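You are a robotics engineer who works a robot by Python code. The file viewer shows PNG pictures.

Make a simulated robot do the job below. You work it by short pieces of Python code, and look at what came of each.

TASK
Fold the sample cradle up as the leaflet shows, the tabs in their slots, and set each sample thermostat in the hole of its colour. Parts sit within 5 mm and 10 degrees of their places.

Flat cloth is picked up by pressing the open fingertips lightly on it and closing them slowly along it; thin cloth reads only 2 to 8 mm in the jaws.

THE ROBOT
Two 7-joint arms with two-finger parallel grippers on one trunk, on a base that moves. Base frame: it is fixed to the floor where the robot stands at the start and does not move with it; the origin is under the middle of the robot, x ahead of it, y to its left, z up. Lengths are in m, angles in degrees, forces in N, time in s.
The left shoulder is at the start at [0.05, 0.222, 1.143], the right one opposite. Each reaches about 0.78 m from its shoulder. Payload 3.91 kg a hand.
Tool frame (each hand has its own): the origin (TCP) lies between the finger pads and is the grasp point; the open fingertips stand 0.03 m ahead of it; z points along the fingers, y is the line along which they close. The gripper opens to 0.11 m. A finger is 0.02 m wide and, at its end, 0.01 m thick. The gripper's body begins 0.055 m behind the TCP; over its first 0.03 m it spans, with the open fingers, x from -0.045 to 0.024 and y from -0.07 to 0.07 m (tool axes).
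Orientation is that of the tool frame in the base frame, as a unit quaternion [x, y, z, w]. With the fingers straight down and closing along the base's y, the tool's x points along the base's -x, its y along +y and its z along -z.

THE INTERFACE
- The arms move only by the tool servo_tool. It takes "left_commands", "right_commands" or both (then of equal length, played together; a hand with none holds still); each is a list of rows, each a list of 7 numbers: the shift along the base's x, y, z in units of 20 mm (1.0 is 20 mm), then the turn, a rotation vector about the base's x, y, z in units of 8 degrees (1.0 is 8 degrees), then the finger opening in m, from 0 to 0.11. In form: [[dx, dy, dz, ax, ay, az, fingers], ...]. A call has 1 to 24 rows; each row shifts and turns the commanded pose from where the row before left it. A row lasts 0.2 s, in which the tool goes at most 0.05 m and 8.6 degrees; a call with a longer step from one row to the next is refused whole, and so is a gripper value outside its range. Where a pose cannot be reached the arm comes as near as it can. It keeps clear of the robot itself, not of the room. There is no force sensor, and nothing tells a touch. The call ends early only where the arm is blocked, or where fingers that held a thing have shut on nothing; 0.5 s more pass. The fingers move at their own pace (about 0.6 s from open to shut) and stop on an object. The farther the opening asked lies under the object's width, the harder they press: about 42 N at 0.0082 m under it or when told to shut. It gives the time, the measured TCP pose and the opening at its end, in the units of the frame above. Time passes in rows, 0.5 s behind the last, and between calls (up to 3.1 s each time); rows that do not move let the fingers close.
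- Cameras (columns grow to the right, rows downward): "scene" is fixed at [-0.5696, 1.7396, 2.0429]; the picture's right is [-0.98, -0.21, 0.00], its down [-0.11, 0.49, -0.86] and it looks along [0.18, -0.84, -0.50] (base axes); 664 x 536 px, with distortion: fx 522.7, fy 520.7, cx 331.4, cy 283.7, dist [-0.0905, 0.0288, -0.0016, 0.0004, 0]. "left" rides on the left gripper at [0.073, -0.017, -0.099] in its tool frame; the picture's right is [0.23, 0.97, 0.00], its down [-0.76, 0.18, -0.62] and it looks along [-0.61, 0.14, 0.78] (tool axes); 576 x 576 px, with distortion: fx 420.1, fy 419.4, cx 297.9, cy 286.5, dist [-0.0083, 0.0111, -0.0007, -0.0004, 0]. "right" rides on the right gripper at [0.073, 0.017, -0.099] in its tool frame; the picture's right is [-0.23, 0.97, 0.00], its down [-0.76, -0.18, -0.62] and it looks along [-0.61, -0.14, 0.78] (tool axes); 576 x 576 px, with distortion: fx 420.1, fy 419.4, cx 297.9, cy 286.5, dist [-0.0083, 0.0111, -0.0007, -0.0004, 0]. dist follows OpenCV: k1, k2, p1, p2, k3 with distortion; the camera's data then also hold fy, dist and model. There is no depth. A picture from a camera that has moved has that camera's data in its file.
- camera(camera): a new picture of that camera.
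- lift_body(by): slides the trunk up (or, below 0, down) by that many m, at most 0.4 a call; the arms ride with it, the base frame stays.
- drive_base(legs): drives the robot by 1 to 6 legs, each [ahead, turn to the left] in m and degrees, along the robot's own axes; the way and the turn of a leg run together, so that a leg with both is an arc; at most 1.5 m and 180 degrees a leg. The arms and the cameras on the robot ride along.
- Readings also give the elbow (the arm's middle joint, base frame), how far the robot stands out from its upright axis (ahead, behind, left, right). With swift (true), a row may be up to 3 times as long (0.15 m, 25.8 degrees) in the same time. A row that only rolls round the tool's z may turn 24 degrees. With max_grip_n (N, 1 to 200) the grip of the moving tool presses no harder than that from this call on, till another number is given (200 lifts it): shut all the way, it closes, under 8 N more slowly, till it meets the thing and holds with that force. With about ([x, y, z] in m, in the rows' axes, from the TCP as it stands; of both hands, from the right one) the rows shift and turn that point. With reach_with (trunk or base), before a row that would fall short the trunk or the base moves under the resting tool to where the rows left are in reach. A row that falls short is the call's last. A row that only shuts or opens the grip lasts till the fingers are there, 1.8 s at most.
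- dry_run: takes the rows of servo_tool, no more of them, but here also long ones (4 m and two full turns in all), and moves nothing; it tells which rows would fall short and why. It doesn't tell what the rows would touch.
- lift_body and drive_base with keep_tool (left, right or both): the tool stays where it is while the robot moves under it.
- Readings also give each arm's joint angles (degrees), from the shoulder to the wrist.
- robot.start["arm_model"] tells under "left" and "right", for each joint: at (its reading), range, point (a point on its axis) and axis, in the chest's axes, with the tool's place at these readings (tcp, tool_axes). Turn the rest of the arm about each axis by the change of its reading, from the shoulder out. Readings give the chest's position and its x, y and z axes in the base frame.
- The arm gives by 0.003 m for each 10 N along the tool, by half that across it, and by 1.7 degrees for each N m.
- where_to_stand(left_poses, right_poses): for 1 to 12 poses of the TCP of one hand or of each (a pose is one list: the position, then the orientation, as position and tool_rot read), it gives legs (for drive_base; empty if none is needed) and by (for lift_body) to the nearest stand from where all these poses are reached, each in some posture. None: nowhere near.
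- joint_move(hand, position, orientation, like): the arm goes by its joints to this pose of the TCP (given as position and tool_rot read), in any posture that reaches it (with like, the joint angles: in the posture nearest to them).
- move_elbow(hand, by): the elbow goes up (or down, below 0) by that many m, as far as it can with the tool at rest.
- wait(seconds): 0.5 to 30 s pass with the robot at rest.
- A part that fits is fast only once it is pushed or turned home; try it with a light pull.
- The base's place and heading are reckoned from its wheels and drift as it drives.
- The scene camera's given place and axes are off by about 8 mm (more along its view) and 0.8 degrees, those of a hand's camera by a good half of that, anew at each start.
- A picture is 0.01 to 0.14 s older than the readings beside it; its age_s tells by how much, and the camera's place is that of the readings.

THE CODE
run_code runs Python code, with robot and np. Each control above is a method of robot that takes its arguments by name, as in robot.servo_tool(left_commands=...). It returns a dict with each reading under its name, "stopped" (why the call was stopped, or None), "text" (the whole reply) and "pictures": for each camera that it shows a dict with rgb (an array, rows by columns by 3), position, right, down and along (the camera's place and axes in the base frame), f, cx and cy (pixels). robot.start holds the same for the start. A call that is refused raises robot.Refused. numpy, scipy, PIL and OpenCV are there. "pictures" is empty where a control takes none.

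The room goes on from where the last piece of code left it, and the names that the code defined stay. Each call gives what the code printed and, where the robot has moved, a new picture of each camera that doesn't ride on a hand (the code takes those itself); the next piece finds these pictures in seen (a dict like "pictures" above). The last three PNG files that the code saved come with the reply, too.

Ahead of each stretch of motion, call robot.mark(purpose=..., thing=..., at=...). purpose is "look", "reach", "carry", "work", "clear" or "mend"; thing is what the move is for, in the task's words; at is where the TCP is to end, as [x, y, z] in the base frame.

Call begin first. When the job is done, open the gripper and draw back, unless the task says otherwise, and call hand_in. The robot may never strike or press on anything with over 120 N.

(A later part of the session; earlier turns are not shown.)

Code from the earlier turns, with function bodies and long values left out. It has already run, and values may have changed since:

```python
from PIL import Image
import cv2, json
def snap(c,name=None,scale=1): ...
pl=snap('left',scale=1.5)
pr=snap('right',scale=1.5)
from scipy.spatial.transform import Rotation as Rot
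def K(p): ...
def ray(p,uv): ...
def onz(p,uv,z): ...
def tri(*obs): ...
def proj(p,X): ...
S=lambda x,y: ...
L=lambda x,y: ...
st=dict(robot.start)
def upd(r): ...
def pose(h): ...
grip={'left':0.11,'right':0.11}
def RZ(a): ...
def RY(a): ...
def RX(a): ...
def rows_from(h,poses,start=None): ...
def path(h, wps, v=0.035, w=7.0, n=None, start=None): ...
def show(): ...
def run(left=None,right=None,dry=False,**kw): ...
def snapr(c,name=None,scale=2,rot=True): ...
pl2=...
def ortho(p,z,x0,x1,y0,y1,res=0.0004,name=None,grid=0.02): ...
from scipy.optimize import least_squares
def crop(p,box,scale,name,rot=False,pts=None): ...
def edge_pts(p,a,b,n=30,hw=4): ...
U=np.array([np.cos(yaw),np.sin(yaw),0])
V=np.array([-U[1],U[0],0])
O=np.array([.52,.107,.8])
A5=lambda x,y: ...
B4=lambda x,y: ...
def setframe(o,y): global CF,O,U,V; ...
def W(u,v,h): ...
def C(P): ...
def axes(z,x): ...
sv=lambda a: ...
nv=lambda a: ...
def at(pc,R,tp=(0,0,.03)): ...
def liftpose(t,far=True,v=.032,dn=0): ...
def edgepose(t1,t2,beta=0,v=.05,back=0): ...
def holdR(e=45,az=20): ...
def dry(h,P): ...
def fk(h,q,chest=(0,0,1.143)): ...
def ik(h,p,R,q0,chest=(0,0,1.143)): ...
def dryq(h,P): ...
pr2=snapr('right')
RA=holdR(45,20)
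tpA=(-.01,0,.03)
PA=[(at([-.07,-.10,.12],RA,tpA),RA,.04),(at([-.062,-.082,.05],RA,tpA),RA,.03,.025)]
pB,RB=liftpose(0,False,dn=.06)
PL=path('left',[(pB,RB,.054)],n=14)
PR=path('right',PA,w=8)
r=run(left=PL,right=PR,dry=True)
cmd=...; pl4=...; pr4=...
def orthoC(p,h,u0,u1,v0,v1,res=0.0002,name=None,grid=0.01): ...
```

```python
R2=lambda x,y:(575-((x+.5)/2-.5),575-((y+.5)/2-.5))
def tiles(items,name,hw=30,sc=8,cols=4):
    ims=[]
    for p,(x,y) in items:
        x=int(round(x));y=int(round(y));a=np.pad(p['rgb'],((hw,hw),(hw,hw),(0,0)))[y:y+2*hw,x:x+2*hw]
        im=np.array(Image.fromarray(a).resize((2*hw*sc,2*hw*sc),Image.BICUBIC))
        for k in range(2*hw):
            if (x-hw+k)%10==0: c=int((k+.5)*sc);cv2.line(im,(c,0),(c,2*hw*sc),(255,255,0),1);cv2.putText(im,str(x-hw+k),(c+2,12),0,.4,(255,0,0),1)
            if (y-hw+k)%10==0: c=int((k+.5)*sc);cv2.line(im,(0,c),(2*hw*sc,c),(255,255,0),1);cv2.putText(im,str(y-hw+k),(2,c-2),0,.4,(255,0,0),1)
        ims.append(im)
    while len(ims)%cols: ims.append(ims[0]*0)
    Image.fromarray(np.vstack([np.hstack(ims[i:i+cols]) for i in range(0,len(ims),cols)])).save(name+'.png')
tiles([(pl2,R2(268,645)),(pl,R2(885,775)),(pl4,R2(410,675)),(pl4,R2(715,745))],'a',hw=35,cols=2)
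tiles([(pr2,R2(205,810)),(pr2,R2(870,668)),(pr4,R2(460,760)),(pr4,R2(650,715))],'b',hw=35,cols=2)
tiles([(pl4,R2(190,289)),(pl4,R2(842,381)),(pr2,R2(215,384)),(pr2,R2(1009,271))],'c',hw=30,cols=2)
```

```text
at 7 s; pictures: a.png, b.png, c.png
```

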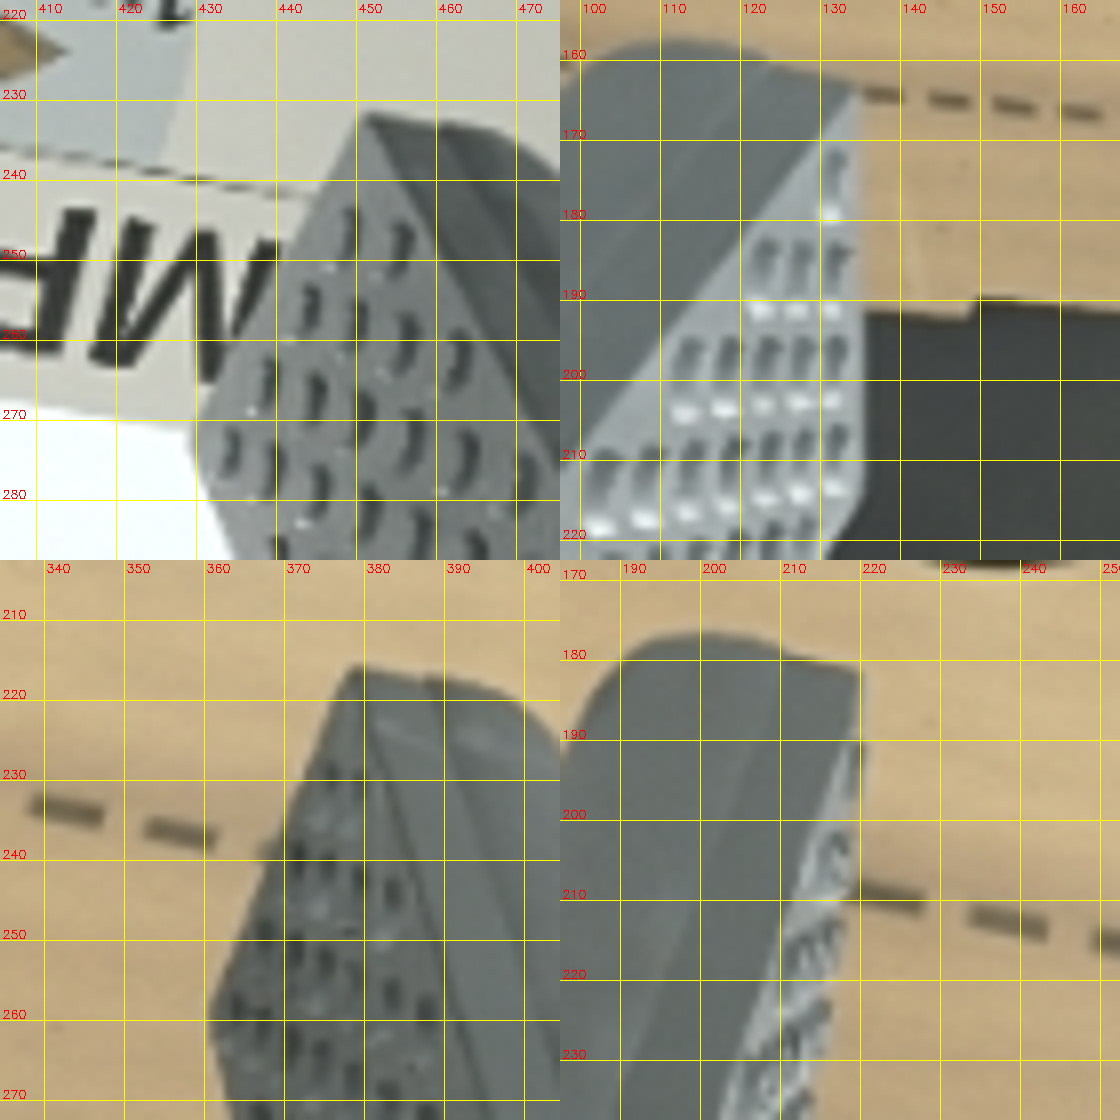

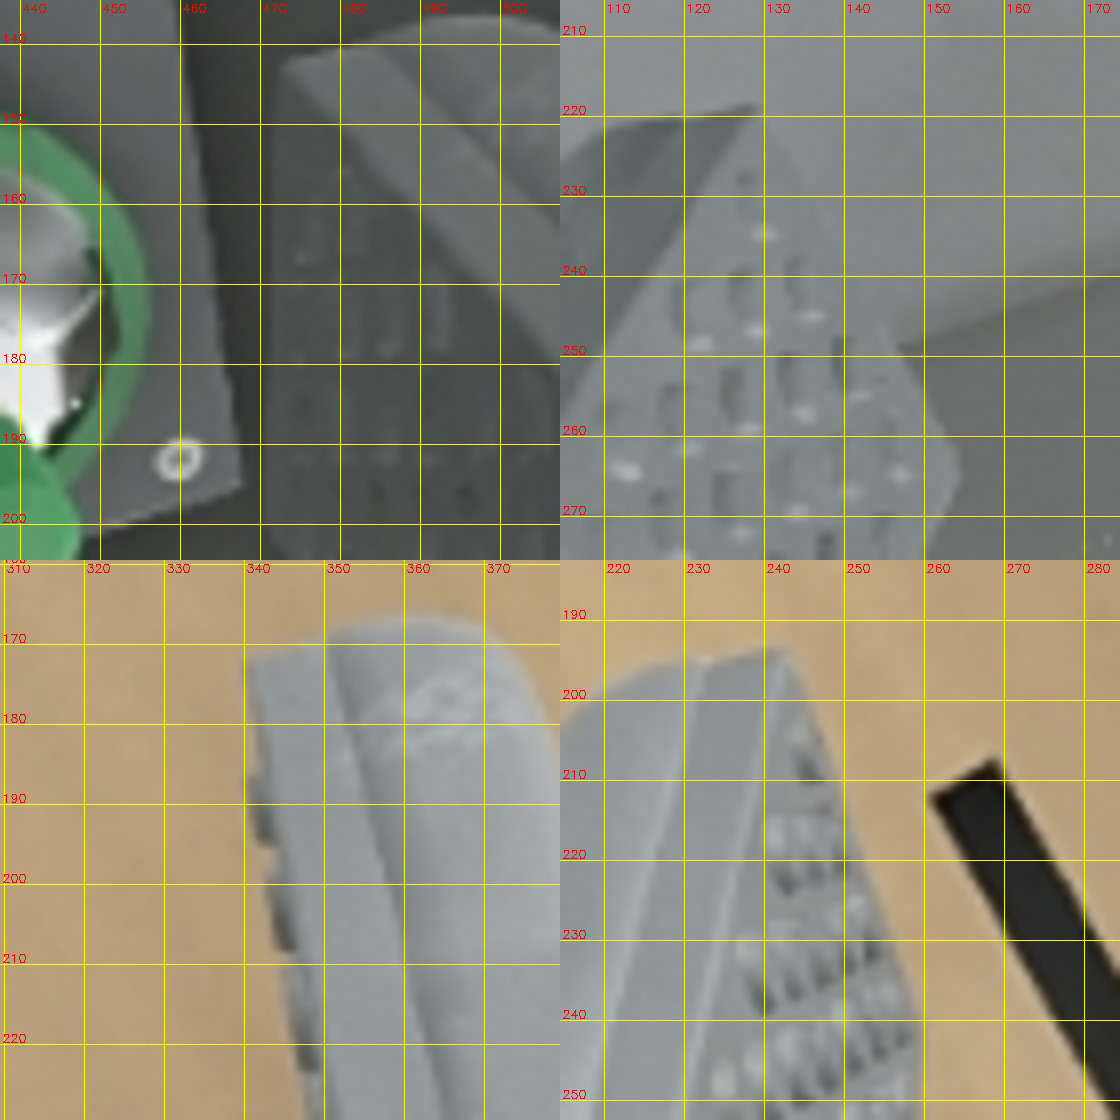

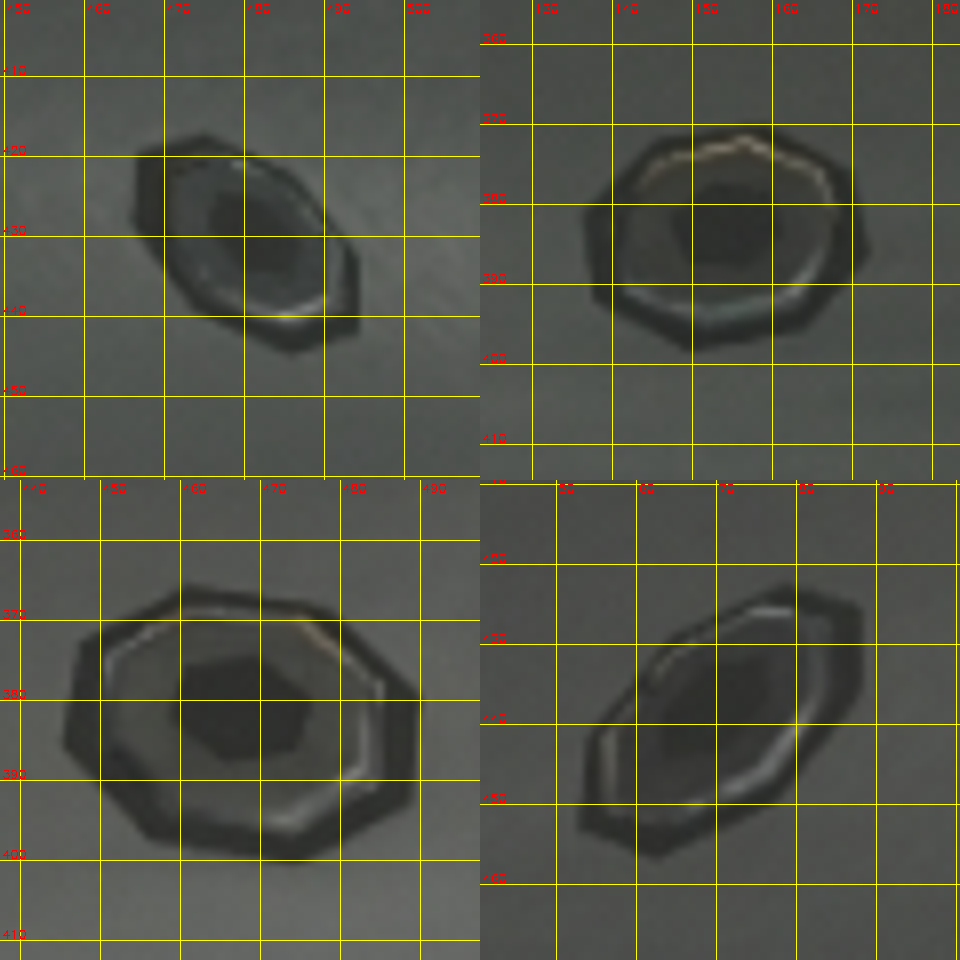

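```python
pl['tool']=(np.array(robot.start['left_position']),Rot.from_quat(robot.start['left_tool_rot']))
pr['tool']=(np.array(robot.start['right_position']),Rot.from_quat(robot.start['right_tool_rot']))
def camR(p): return Rot.from_matrix(np.c_[p['right'],p['down'],p['along']])
def mount(p): t,R=p['tool'];return R.inv().apply(p['position']-t),R.inv()*camR(p)
M0={}
for h,pp in(('left',(pl,pl4)),('right',(pr,pr4))):
    ms=[mount(p) for p in pp];print([m[0] for m in ms]);M0[h]=(np.mean([m[0] for m in ms],0),Rot.concatenate([m[1] for m in ms]).mean())
def oc(p,col,row): return proj(p,W(.14-row*.0002,.12-col*.0002,0))[0]
obs=[('left',pl4,1,[(oc(pl4,*a),b) for a,b in [((286,390),(66,64)),((603,390),(66,0)),((919.5,390),(66,-64)),((1097.5,72.5),(130.1,-100)),((107.5,706.5),(2,100)),((107.5,558.5),(32,100)),((1097.5,201.5),(104,-100)),((286,58),(133,64))]]),
('right',pr4,1,[(oc(pr4,*a),b) for a,b in [((34,1172),(-92,100)),((1089,1165),(-92,-100)),((225,1064),(-72,64)),((562,1061.5),(-72,0)),((899,1059),(-72,-64)),((1086,669.5),(2,-100)),((1085,511),(32,-100)),((893,334),(66,-64))]]),
('left',pl,2.5,[(A5(*a),b) for a,b in [((1065,691),(66,64)),((723,656),(66,0)),((373,620),(66,-64)),((1225,1018),(130.1,100)),((1296,342),(2,100)),((1277,524),(32,100)),((88,206),(2,-100)),((131,403),(32,-100))]])]
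tips=[('left',.1097,1,1,(450.8,231.4)),('left',.1097,-1,1,(428.8,272.5)),('left',.1097,1,-1,(134.3,163.2)),('left',.1097,-1,-1,(135.8,213.5)),
('left',.0539,1,1,(377.9,215.5)),('left',.0539,-1,1,(360.3,259.5)),('left',.0539,1,-1,(220,181.2)),
('right',.1101,1,1,(472.4,142.4)),('right',.1101,1,-1,(129.3,218.3)),('right',.1101,-1,-1,(155,263.5)),
('right',.030,1,1,(339.5,172.2)),('right',.030,1,-1,(242.6,193.3)),('right',.030,-1,-1,(260,243))]
scr=[('left',1,(480.2,430.9)),('left',-1,(154.3,384.2)),('right',1,(467.7,382.8)),('right',-1,(70.6,439.6))]
Kc=K(pl);Dc=np.array(pl['dist'])
def pj(m,X):
    Cc=m[1].inv().apply(np.atleast_2d(X)-m[0]);return cv2.projectPoints(Cc,np.zeros(3),np.zeros(3),Kc,Dc)[0][:,0]
def unpack(x):
    return {h:(M0[h][0]+x[6*i:6*i+3]*1e-3,M0[h][1]*Rot.from_rotvec(x[6*i+3:6*i+6],degrees=True)) for i,h in enumerate(('left','right'))}
def res(x):
    M=unpack(x);r=[x[0:3]/4,x[3:6]/.45,x[6:9]/4,x[9:12]/.45]
    a,b,c=x[12:15];r.append([a/.3,b/.5,c/.7])
    for h,g,sx,sy,uv in tips: r.append((pj(M[h],[sx*(.01+a*1e-3),sy*(g/2+b*1e-3),.03+c*1e-3])[0]-uv)/(.5 if sx>0 else 1))
    for h,sy,uv in scr: r.append((pj(M[h],[.024+x[15]*1e-3,sy*(.03+x[16]*1e-3),-.06+x[17]*1e-3])[0]-uv)/.4)
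    o=np.array([.5215,.109,.802])+x[18:21]*1e-3;Rb=RZ(7.3+x[21]);s=1+x[22]*.01;r.append([x[22]/SS])
    for k,(h,p,sg,pts) in enumerate(obs):
        d=x[23+6*k:29+6*k];r+= [d[:3]/(.9*sg),d[3:]/(.15*sg)]
        t=p['tool'][0]+d[:3]*1e-3;R=Rot.from_rotvec(d[3:],degrees=True)*p['tool'][1]
        X=Rb.apply(np.array([[*q[1],0] for q in pts])*1e-3*s)+o
        r.append(((pj(M[h],R.inv().apply(X-t))-np.array([q[0] for q in pts]))/.4).ravel())
    return np.concatenate([np.ravel(v) for v in r])
for SS in (5,.01):
    s=least_squares(res,np.zeros(23+18));x=s.x;sd=np.sqrt(np.diag(np.linalg.inv(s.jac.T@s.jac)))
    print('cost',2*s.cost,len(s.fun)-len(x));print(x[:12].round(2),x[12:18].round(2),x[18:23].round(2),sd[18:23].round(2),x[23:].round(2),sep='\n')
MC=unpack(x)
```

```text
[array([ 0.0738, -0.0156, -0.0989]), array([ 0.0734, -0.0171, -0.0985])]
[array([ 0.0727,  0.0163, -0.0987]), array([ 0.0735,  0.0181, -0.0987])]
cost 34.95806981700605 75
[ 0.47 -0.02 -2.83  0.04  0.04 -0.2  -8.12 -2.24  4.23 -0.05  0.06  0.13]
[-0.33  0.81 -0.02 -0.64 -4.94 -4.22]
[-3.44 -1.05  1.34  0.25 -0.15]
[0.68 0.73 1.57 0.12 0.69]
[ 0.11 -0.14 -0.15  0.07  0.05 -0.01 -0.19  0.02  0.16  0.01 -0.02  0.03
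  0.53  0.7  -0.08 -0.04 -0.12 -0.01]
cost 35.003079276116296 75
[ 0.47 -0.02 -2.87  0.04  0.04 -0.2  -8.12 -2.24  4.19 -0.05  0.06  0.13]
[-0.33  0.81 -0.06 -0.64 -4.94 -4.26]
[-3.4  -0.99  1.07  0.25 -0.  ]
[0.65 0.68 0.92 0.12 0.01]
[ 0.14 -0.07 -0.17  0.08  0.05 -0.01 -0.21 -0.07  0.15  0.01 -0.01  0.03
  0.45  0.85  0.18 -0.04 -0.12 -0.01]
at 7 s; pictures: none, as the robot has not moved
```

```python
setframe([.5181,.108,.800],7.55)
def fkw(h):
    p,R,_=fk(h,st[h+'_joint angles'],(0,0,0));A=Rot.from_matrix(np.array(st['chest axes']).T)
    return A.apply(p)+st['chest position'],A*R
def fixpic(p,h,tool):
    q=dict(p);t,R=tool;q['tool']=tool;q['hand']=h;q['position']=t+R.apply(MC[h][0]);m=(R*MC[h][1]).as_matrix()
    q['right'],q['down'],q['along']=m.T;return q
def est(h,p=None):
    ps_=[pose(h),fkw(h)]
    if p is not None:
        R=camR(p)*M0[h][1].inv();ps_.append((p['position']-R.apply(M0[h][0]),R))
    return np.mean([a[0] for a in ps_],0),Rot.concatenate([a[1] for a in ps_]).mean(),ps_
def look(h,name=None):
    p=snapr(h,name);e=est(h,p);return fixpic(p,h,e[:2])
for h,p in(('left',pl4),('right',pr4)):
    e=est(h,p);print(h,[a[0] for a in e[2]],cmd[h][0]);cmd[h]=e[:2]
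def go(left=None,right=None,dry=False,**kw):
    PP={h:P for h,P in(('left',left),('right',right)) if P};n=max(map(len,PP.values()))
    PP={h:P+[P[-1]]*(n-len(P)) for h,P in PP.items()}
    k=int(np.ceil(n/24))
    r=robot.dry_run(**{h+'_commands':rows_from(h,P[::-1][::k][::-1],cmd[h]) for h,P in PP.items()})
    if dry or 'every row is in reach' not in r['text']:
        print('DRY',n,r['text']);return None
    for i in range(0,n,24):
        r=upd(robot.servo_tool(**{h+'_commands':rows_from(h,P[i:i+24],cmd[h]) for h,P in PP.items()},**kw))
        for h,P in PP.items(): cmd[h]=P[i:i+24][-1][:2];grip[h]=P[i:i+24][-1][2]
        if r['stopped']: print('STOPPED',r['stopped'],r['text']);break
    rep();return r
def rep():
    for h in('left','right'):
        e=est(h);print(h,'tipC',(C(e[0]+e[1].apply([0,0,.03]))*1e3).round(1),'err',[(CF.inv().apply(a[0]-cmd[h][0])*1e3).round(1) for a in e[2]],'rot',CF.inv().apply((e[1]*cmd[h][1].inv()).as_rotvec(degrees=True)).round(1),'g',st[h+'_grip_width'],st[h+'_joint angles'])
    print('t',st['time'],st['chest position'])
def pth(h,wps,**k): return path(h,wps,start=cmd[h],**k)
RA=holdR(45,20);RB=axes([0,0,-1],[-1,0,0])
PR=pth('right',[(at([-.063,-.082,.008],RA,tpA),RA,.03,.015),(at([-.063,-.0815,-.001],RA,tpA),RA,.03,.0035)])
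PL=pth('left',[(at([.066,.032,.009],RB),RB,.054,.014),(at([.066,.032,-.0015],RB),RB,.054,.004)])
robot.mark(purpose='reach',thing='sample cradle',at=list(map(float,PL[-1][0])))
go(PL,PR)
l=look('left');r_=look('right')
```

```text
left [array([0.582 , 0.1466, 0.8941]), array([0.582 , 0.1463, 0.8926]), array([0.5821, 0.1459, 0.8938])] [0.5819 0.149  0.892 ]
right [array([0.4655, 0.006 , 0.88  ]), array([0.4655, 0.0056, 0.8793]), array([0.4664, 0.0061, 0.8803])] [0.4673 0.006  0.8803]
left tipC [66.4 34.1  0.7] err [array([-1. ,  2.4,  1.6]), array([1.4, 1.8, 2.8])] rot [-0.  -0.3 -0.2] g 0.0539 [79.5, 27.8, -97.1, 74.4, -96.2, 75.9, -124.7]
right tipC [-59.5 -76.1  10.5] err [array([ 0.6, -1.3,  4.2]), array([ 1.1, -0.8,  4.7])] rot [-0.2 -0.2 -0.5] g 0.03 [59.1, 37.6, -87.5, 106.7, -111.1, 37.0, -10.4]
t 8.7 [0.0602, -0.0004, 1.1447]
at 9 s; pictures: scene, left.png, right.png
```

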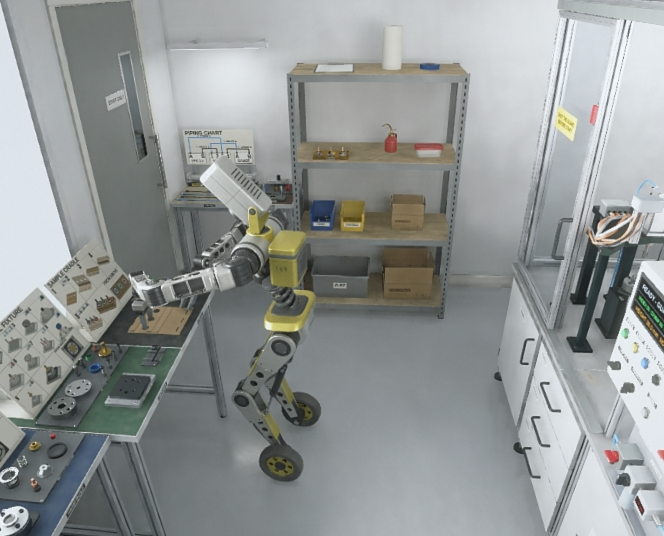

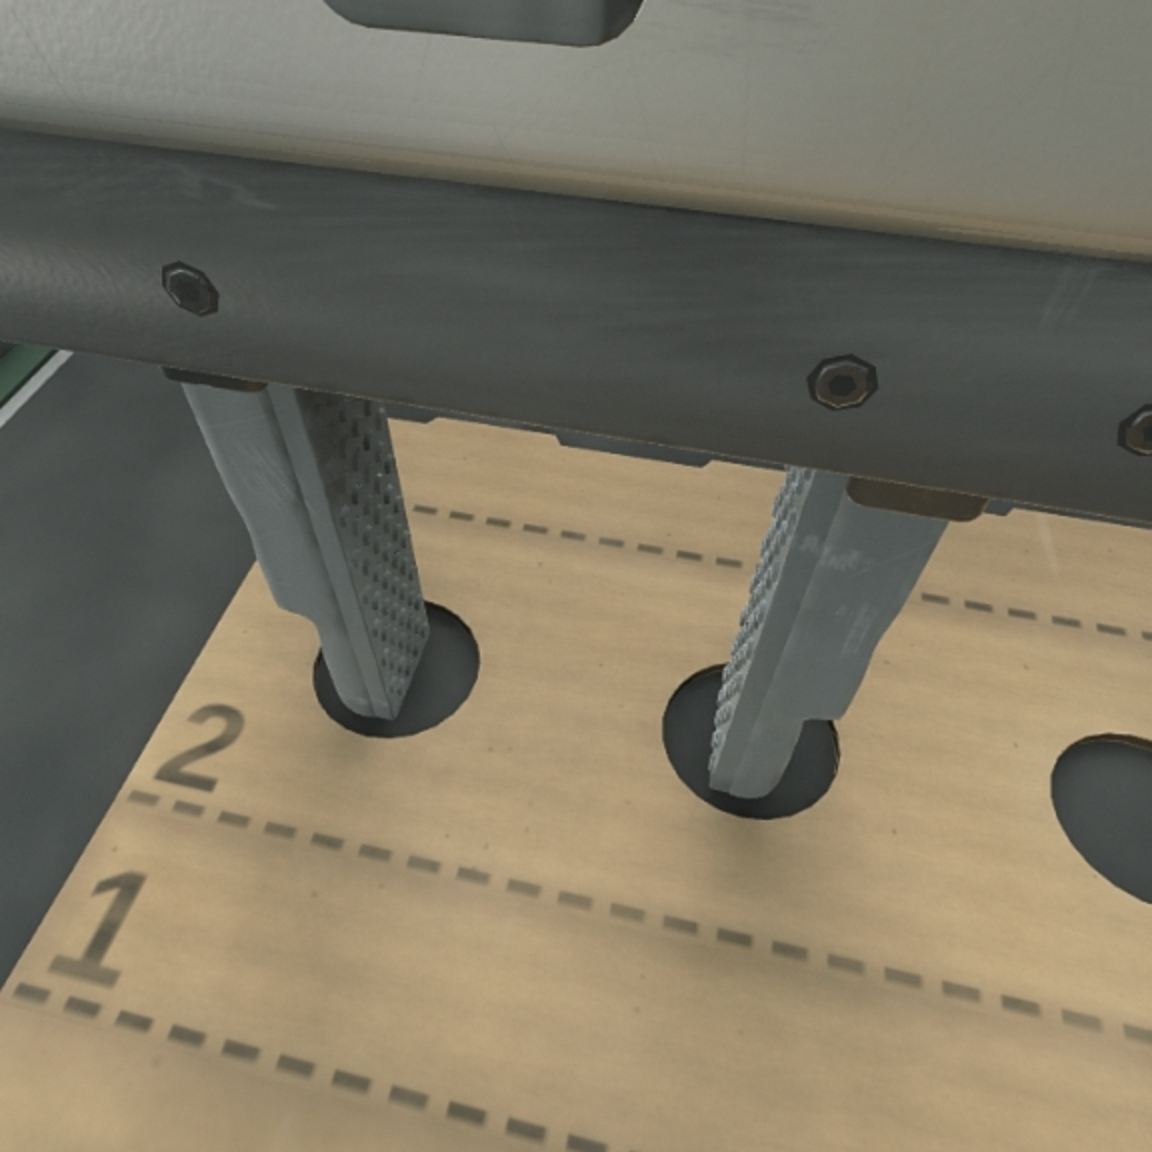

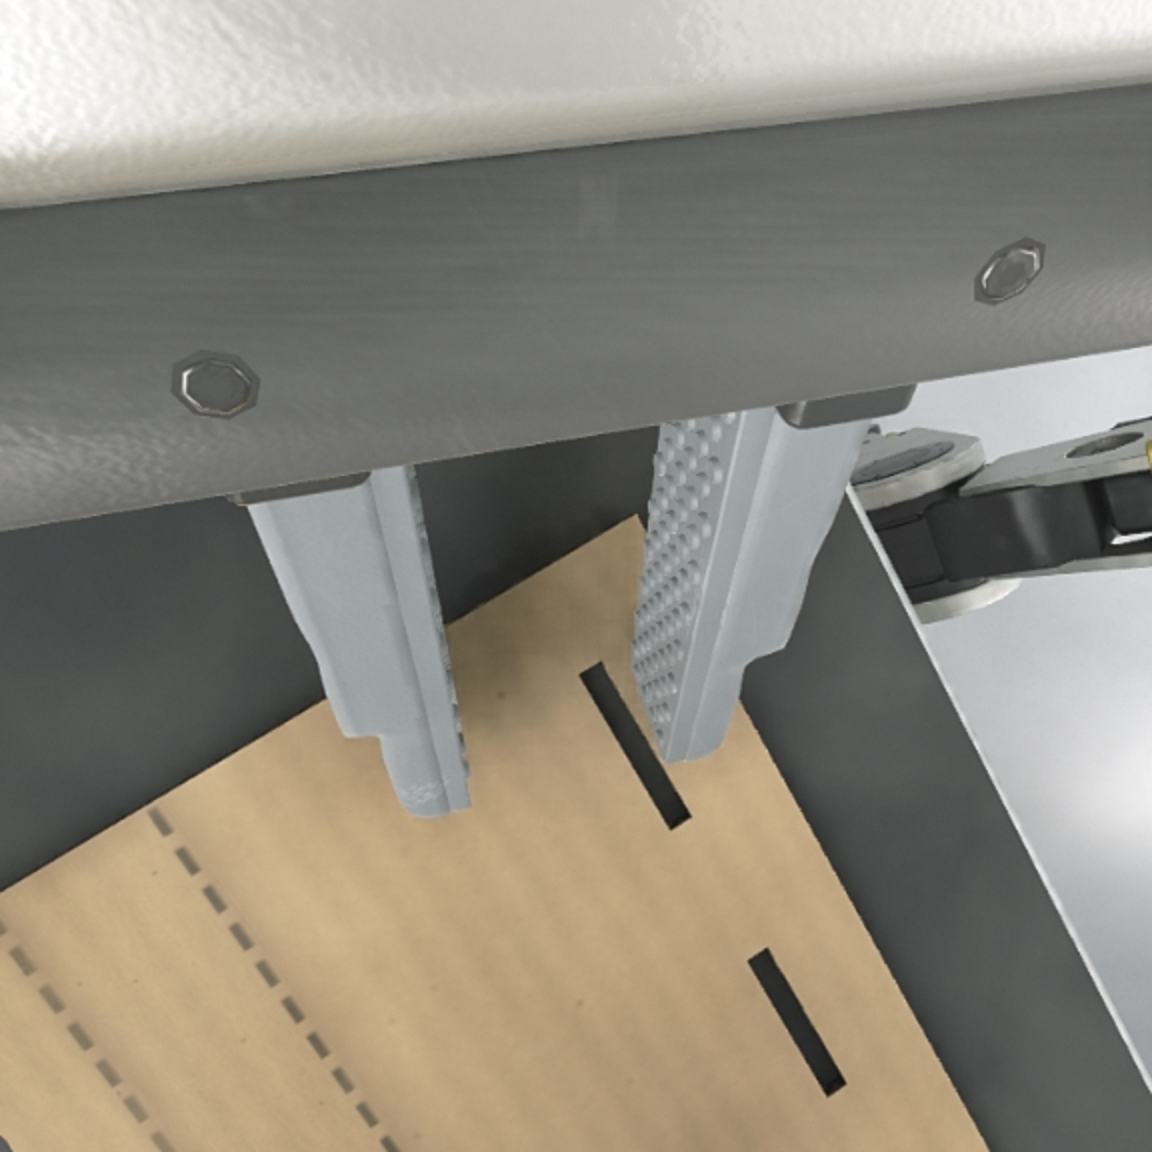

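```python
LEN=[.092,.030,.072,.0282];TH=.003
def frames(t,base=(0,0,0,0,0,0)):
    # returns per panel (origin, s, n, v) in C frame ; base=(du,dv,dh,yaw,pitch,roll)
    Rb=RZ(base[3])*RY(-base[4])*RX(base[5]);o=np.array([0,0,.0015]);F=[(o,sv(0),nv(0))];a=0
    for i in range(3):
        a+=t[i];F.append((o,sv(a),nv(a)));o=o+LEN[i+1]*sv(a)
    return [(Rb.apply(o)+base[:3],Rb.apply(s),Rb.apply(n),Rb.apply([0,1,0])) for o,s,n in F]
def mp(F,k,s,v,side):
    o,sd,n,vv=F[k];return O+CF.apply(o+np.multiply.outer(s,sd)+np.multiply.outer(v,vv)+n*side*TH/2)
def outl():
    Lns=[(0,[(-.092,-.1),(0,-.1),(0,.1),(-.092,.1),(-.092,-.1)])]
    for c in(-.064,0,.064):
        Lns.append((0,[(-.0742,c-.0168),(-.0698,c-.0168),(-.0698,c+.0168),(-.0742,c+.0168),(-.0742,c-.0168)]))
        Lns.append((2,[(.036+.015*np.cos(a),c+.015*np.sin(a)) for a in np.linspace(0,2*np.pi,25)]))
    for k in(1,2): Lns.append((k,[(0,-.1),(LEN[k],-.1),(LEN[k],.1),(0,.1),(0,-.1)]))
    e=[(0,-.1),(LEN[3],-.1)]
    for c in(-.064,0,.064): e+=[(LEN[3],c-.016),(.0311,c-.0143),(.0311,c+.0143),(LEN[3],c+.016)]
    Lns.append((3,e+[(LEN[3],.1),(0,.1),(0,-.1)]));return Lns
def overlay(p,t,base=(0,0,0,0,0,0),name='a',box=None,sc=2):
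    F=frames(t,np.array(base,float));x0,y0,x1,y1=[int(b/2) for b in (box or (0,0,1152,1152))]
    im=np.array(Image.fromarray(p['rgb'][::-1,::-1][y0:y1,x0:x1]).resize(((x1-x0)*sc,(y1-y0)*sc),Image.BICUBIC))
    for k,pts in outl():
        pts=np.array(pts)
        for side,col in((1,(255,0,0)),(-1,(0,90,255))):
            X=mp(F,k,pts[:,0],pts[:,1],side);X=np.vstack([np.linspace(a,b,6) for a,b in zip(X,X[1:])])
            uv=(575-proj(p,X)-[x0,y0]+.5)*sc-.5;d=X-p['position'];ok=(d@p['along'])>.5*np.linalg.norm(d,axis=1)
            for i in range(len(X)-1):
                if ok[i] and ok[i+1]: cv2.line(im,tuple(int(c) for c in uv[i]*16),tuple(int(c) for c in uv[i+1]*16),col,1,cv2.LINE_AA,4)
    Image.fromarray(im).save(name+'.png')
overlay(l,(0,0,0),name='a');overlay(r_,(0,0,0),name='b')
for p in(l,r_):print(C(p['tool'][0]+p['tool'][1].apply([0,0,.03])))
l5,r5=l,r_
```

```text
[0.0661 0.0339 0.0005]
[-0.0596 -0.0753  0.0104]
at 9 s; pictures: a.png, b.png
```

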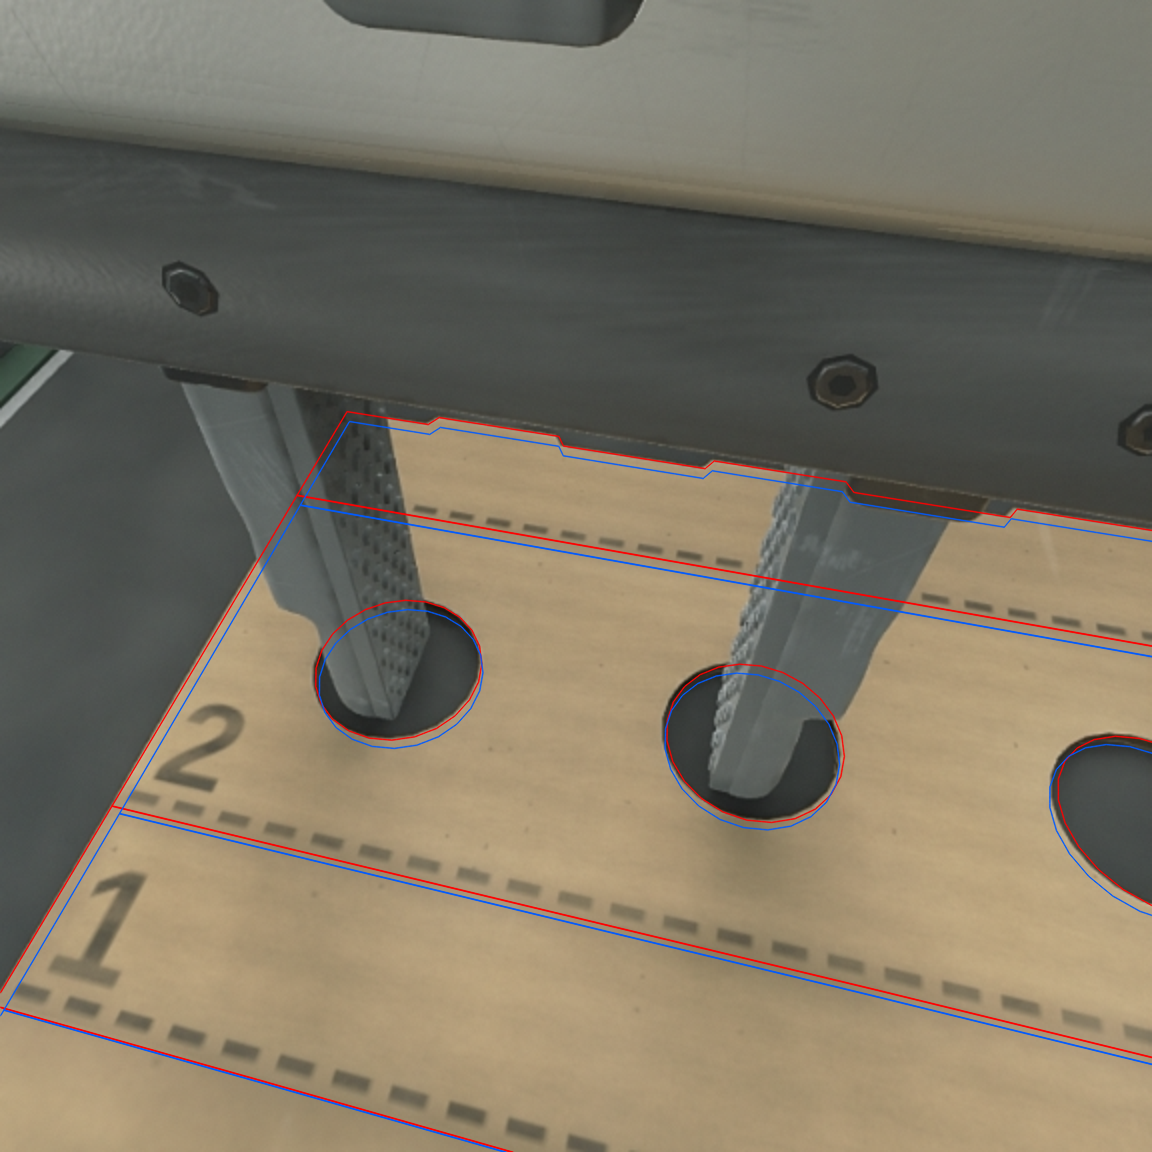

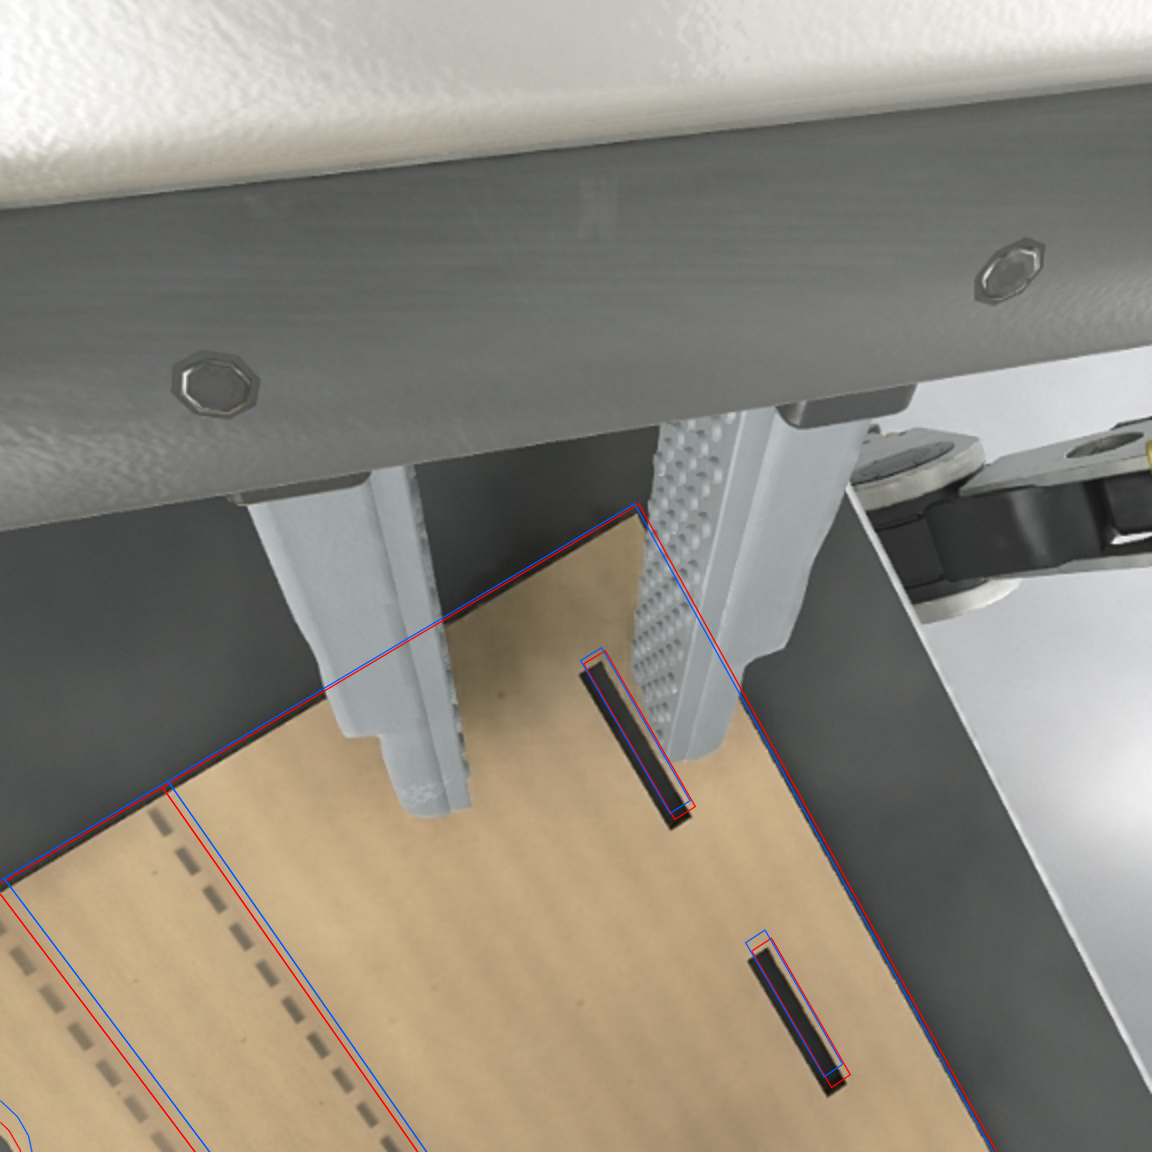

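```python
cmd['left']=(cmd['left'][0]+V*.0015+[0,0,.0005],cmd['left'][1])
def liftp(t,dn=-.0017,v=.032):
    R=axes(-nv(t),-sv(t)); return at(.066*sv(t)+dn*nv(t)+[0,v,.0015],R),R
p0=at([.066,.032,-.001],RB)
robot.mark(purpose='work',thing='sample cradle, fold 1',at=list(map(float,liftp(58)[0])))
go([(p0,RB,.054),(p0,RB,0.),(p0,RB,0.)],max_grip_n=25)
if .03<st['left_grip_width']<.048:
    go([(*liftp(t),0.) for t in (1,3,6,10,15,20,25,30,35,40,45,50,55,58)])
l=look('left');r_=look('right');overlay(l,(58,0,0),name='left');overlay(r_,(58,0,0),name='right')
```

```text
left tipC [66.6 32.7  0.4] err [array([0.4, 0.9, 0.8]), array([0.6, 0.5, 1.9])] rot [-0.  -0.1  0.2] g 0.0409 [79.4, 27.6, -97.0, 74.2, -96.0, 76.0, -124.4]
right tipC [-59.5 -76.5  10.4] err [array([ 0.4, -1.3,  4.2]), array([ 1.2, -1.7,  4.5])] rot [-0.2 -0.2 -0.6] g 0.0298 [59.1, 37.7, -87.5, 106.7, -111.1, 37.0, -10.3]
t 9.8 [0.06, -0.0004, 1.1446]
left tipC [36.7 32.8 56.4] err [array([0.5, 0.7, 0.4]), array([ 0.1,  0.6, -0.7])] rot [0.1 0.  0.3] g 0.0403 [97.6, 24.4, -137.1, 120.6, -163.6, 81.6, -46.6]
right tipC [-61.  -75.4   9.8] err [array([-0.3, -0.3,  3.9]), array([-1.1, -0.6,  3.4])] rot [-0.1 -0.3 -0.5] g 0.0297 [60.3, 37.8, -89.1, 106.9, -111.0, 35.9, -9.7]
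t 13.0 [0.0588, -0.0, 1.1435]
at 13 s; pictures: scene, left.png, right.png
```

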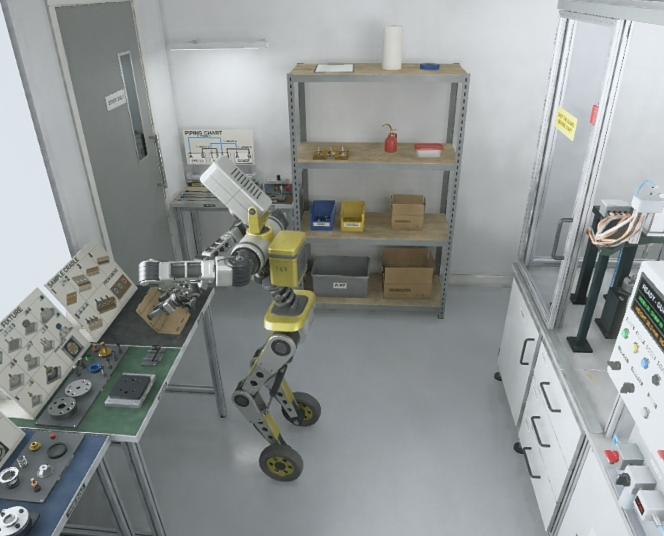

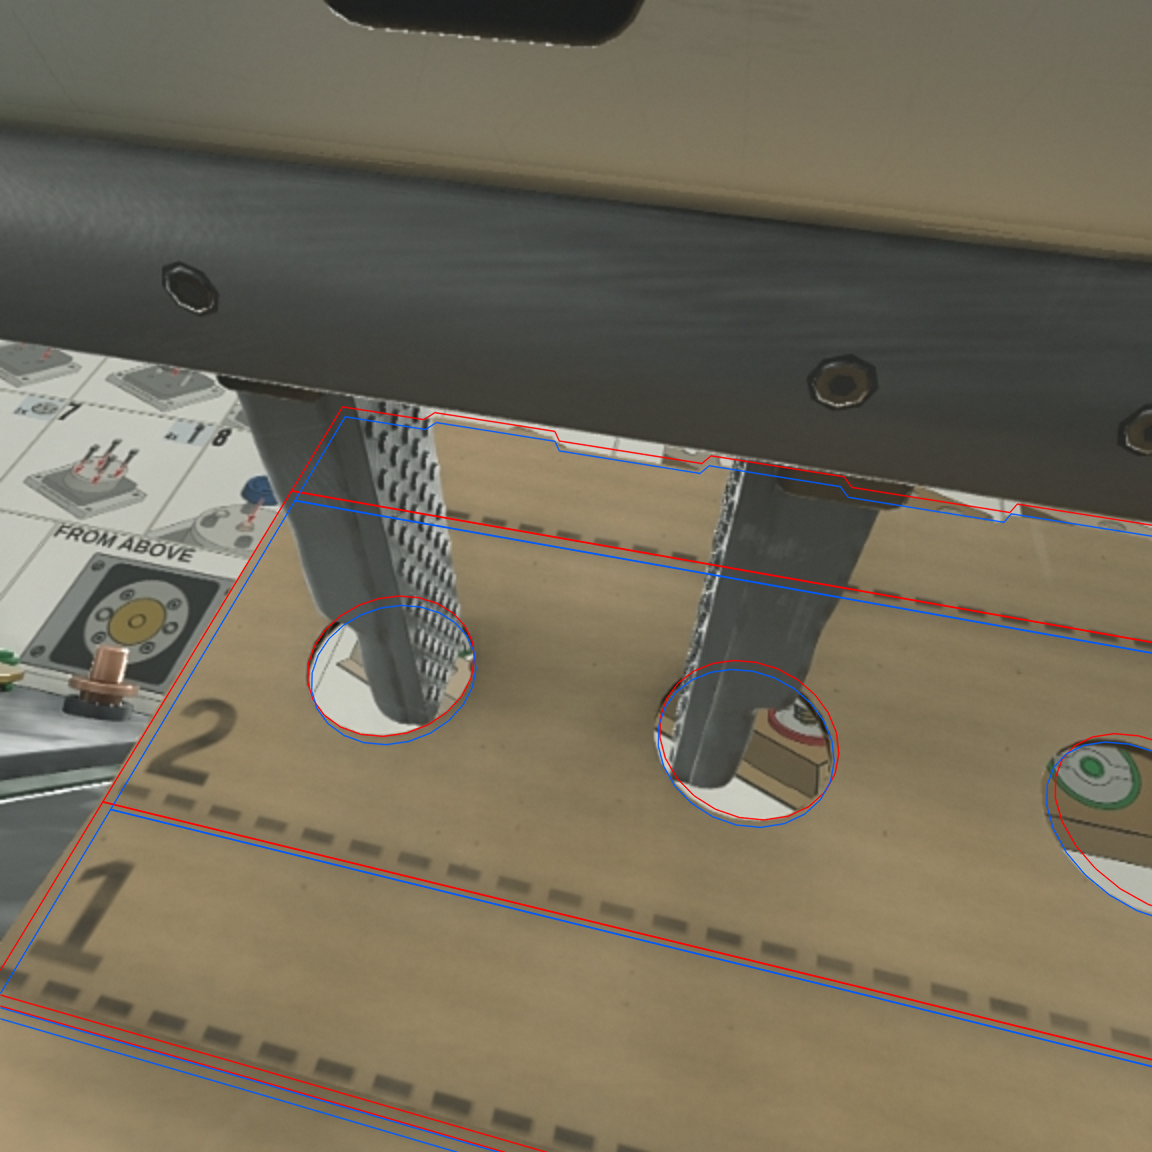

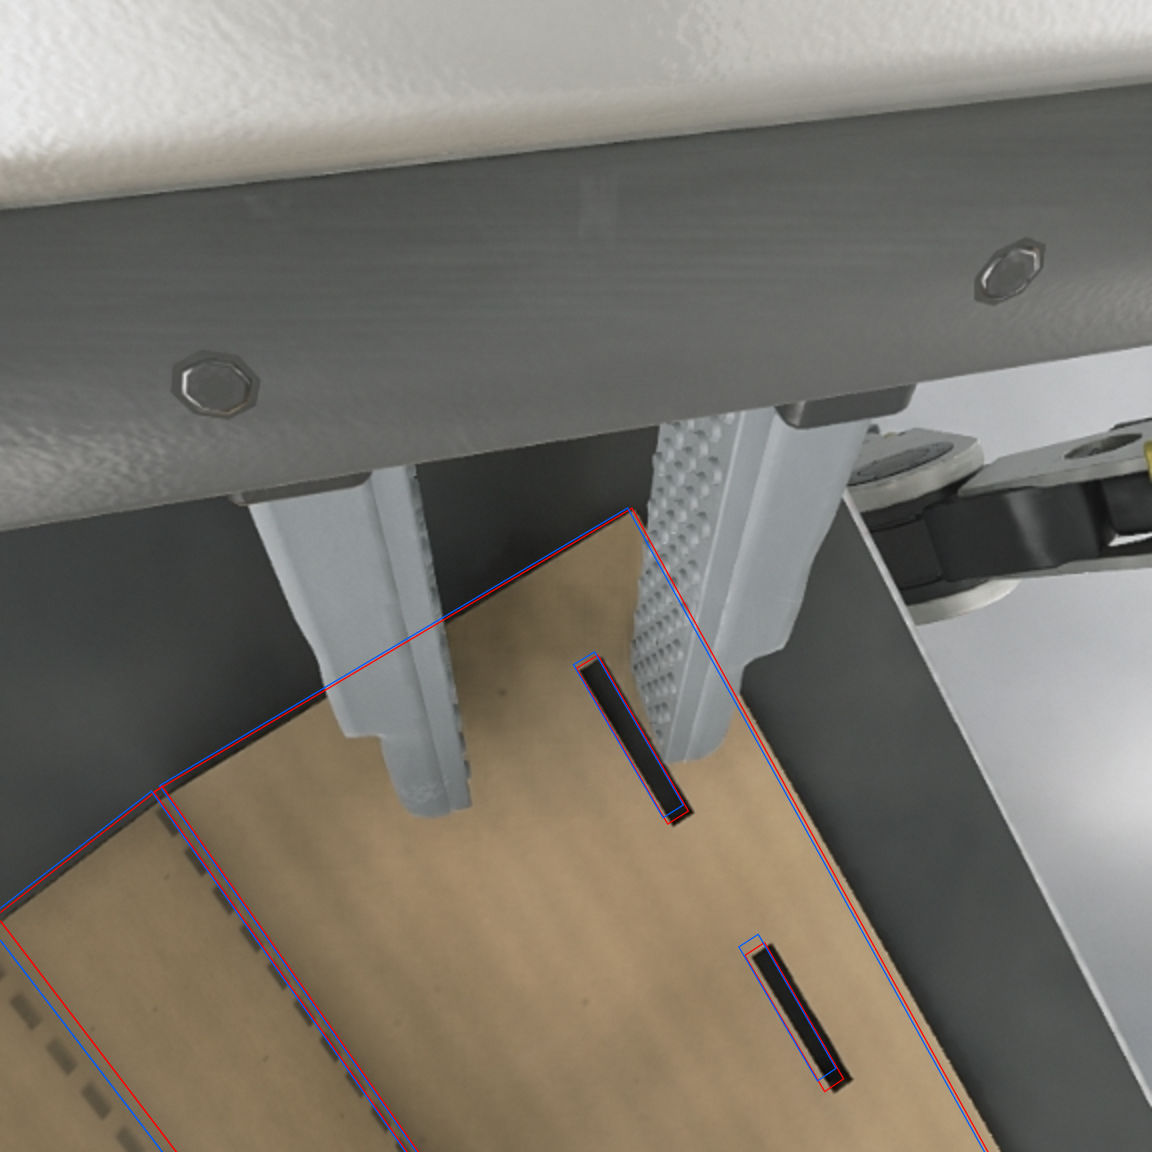

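```python
p,R=liftp(58);p2,_=liftp(58,dn=.008);p3,_=liftp(58,dn=.03)
robot.mark(purpose='clear',thing='sample cradle',at=list(map(float,p3+[0,0,.015])))
go([(p,R,.050),(p2,R,.050),(p3+[0,0,.015],R,.050)])
l=look('left');r_=look('right');overlay(l,(40,0,0),name='left');overlay(r_,(40,0,0),name='right')
```

```text
left tipC [ 9.8 31.5 88.9] err [array([ 0.1, -0.3,  1.1]), array([ 0.3, -0.7, -0. ])] rot [-0.1  0.1 -0.1] g 0.0505 [101.5, 25.6, -135.0, 128.9, -160.3, 86.6, -47.3]
right tipC [-60.3 -75.5   9.5] err [array([ 0.8, -0.8,  4. ]), array([-0.6, -0.3,  2.9])] rot [-0.1 -0.1 -0.5] g 0.03 [60.3, 37.7, -89.1, 106.7, -110.7, 35.9, -9.9]
t 14.7 [0.0589, 0.0001, 1.1434]
at 15 s; pictures: scene, left.png, right.png
```

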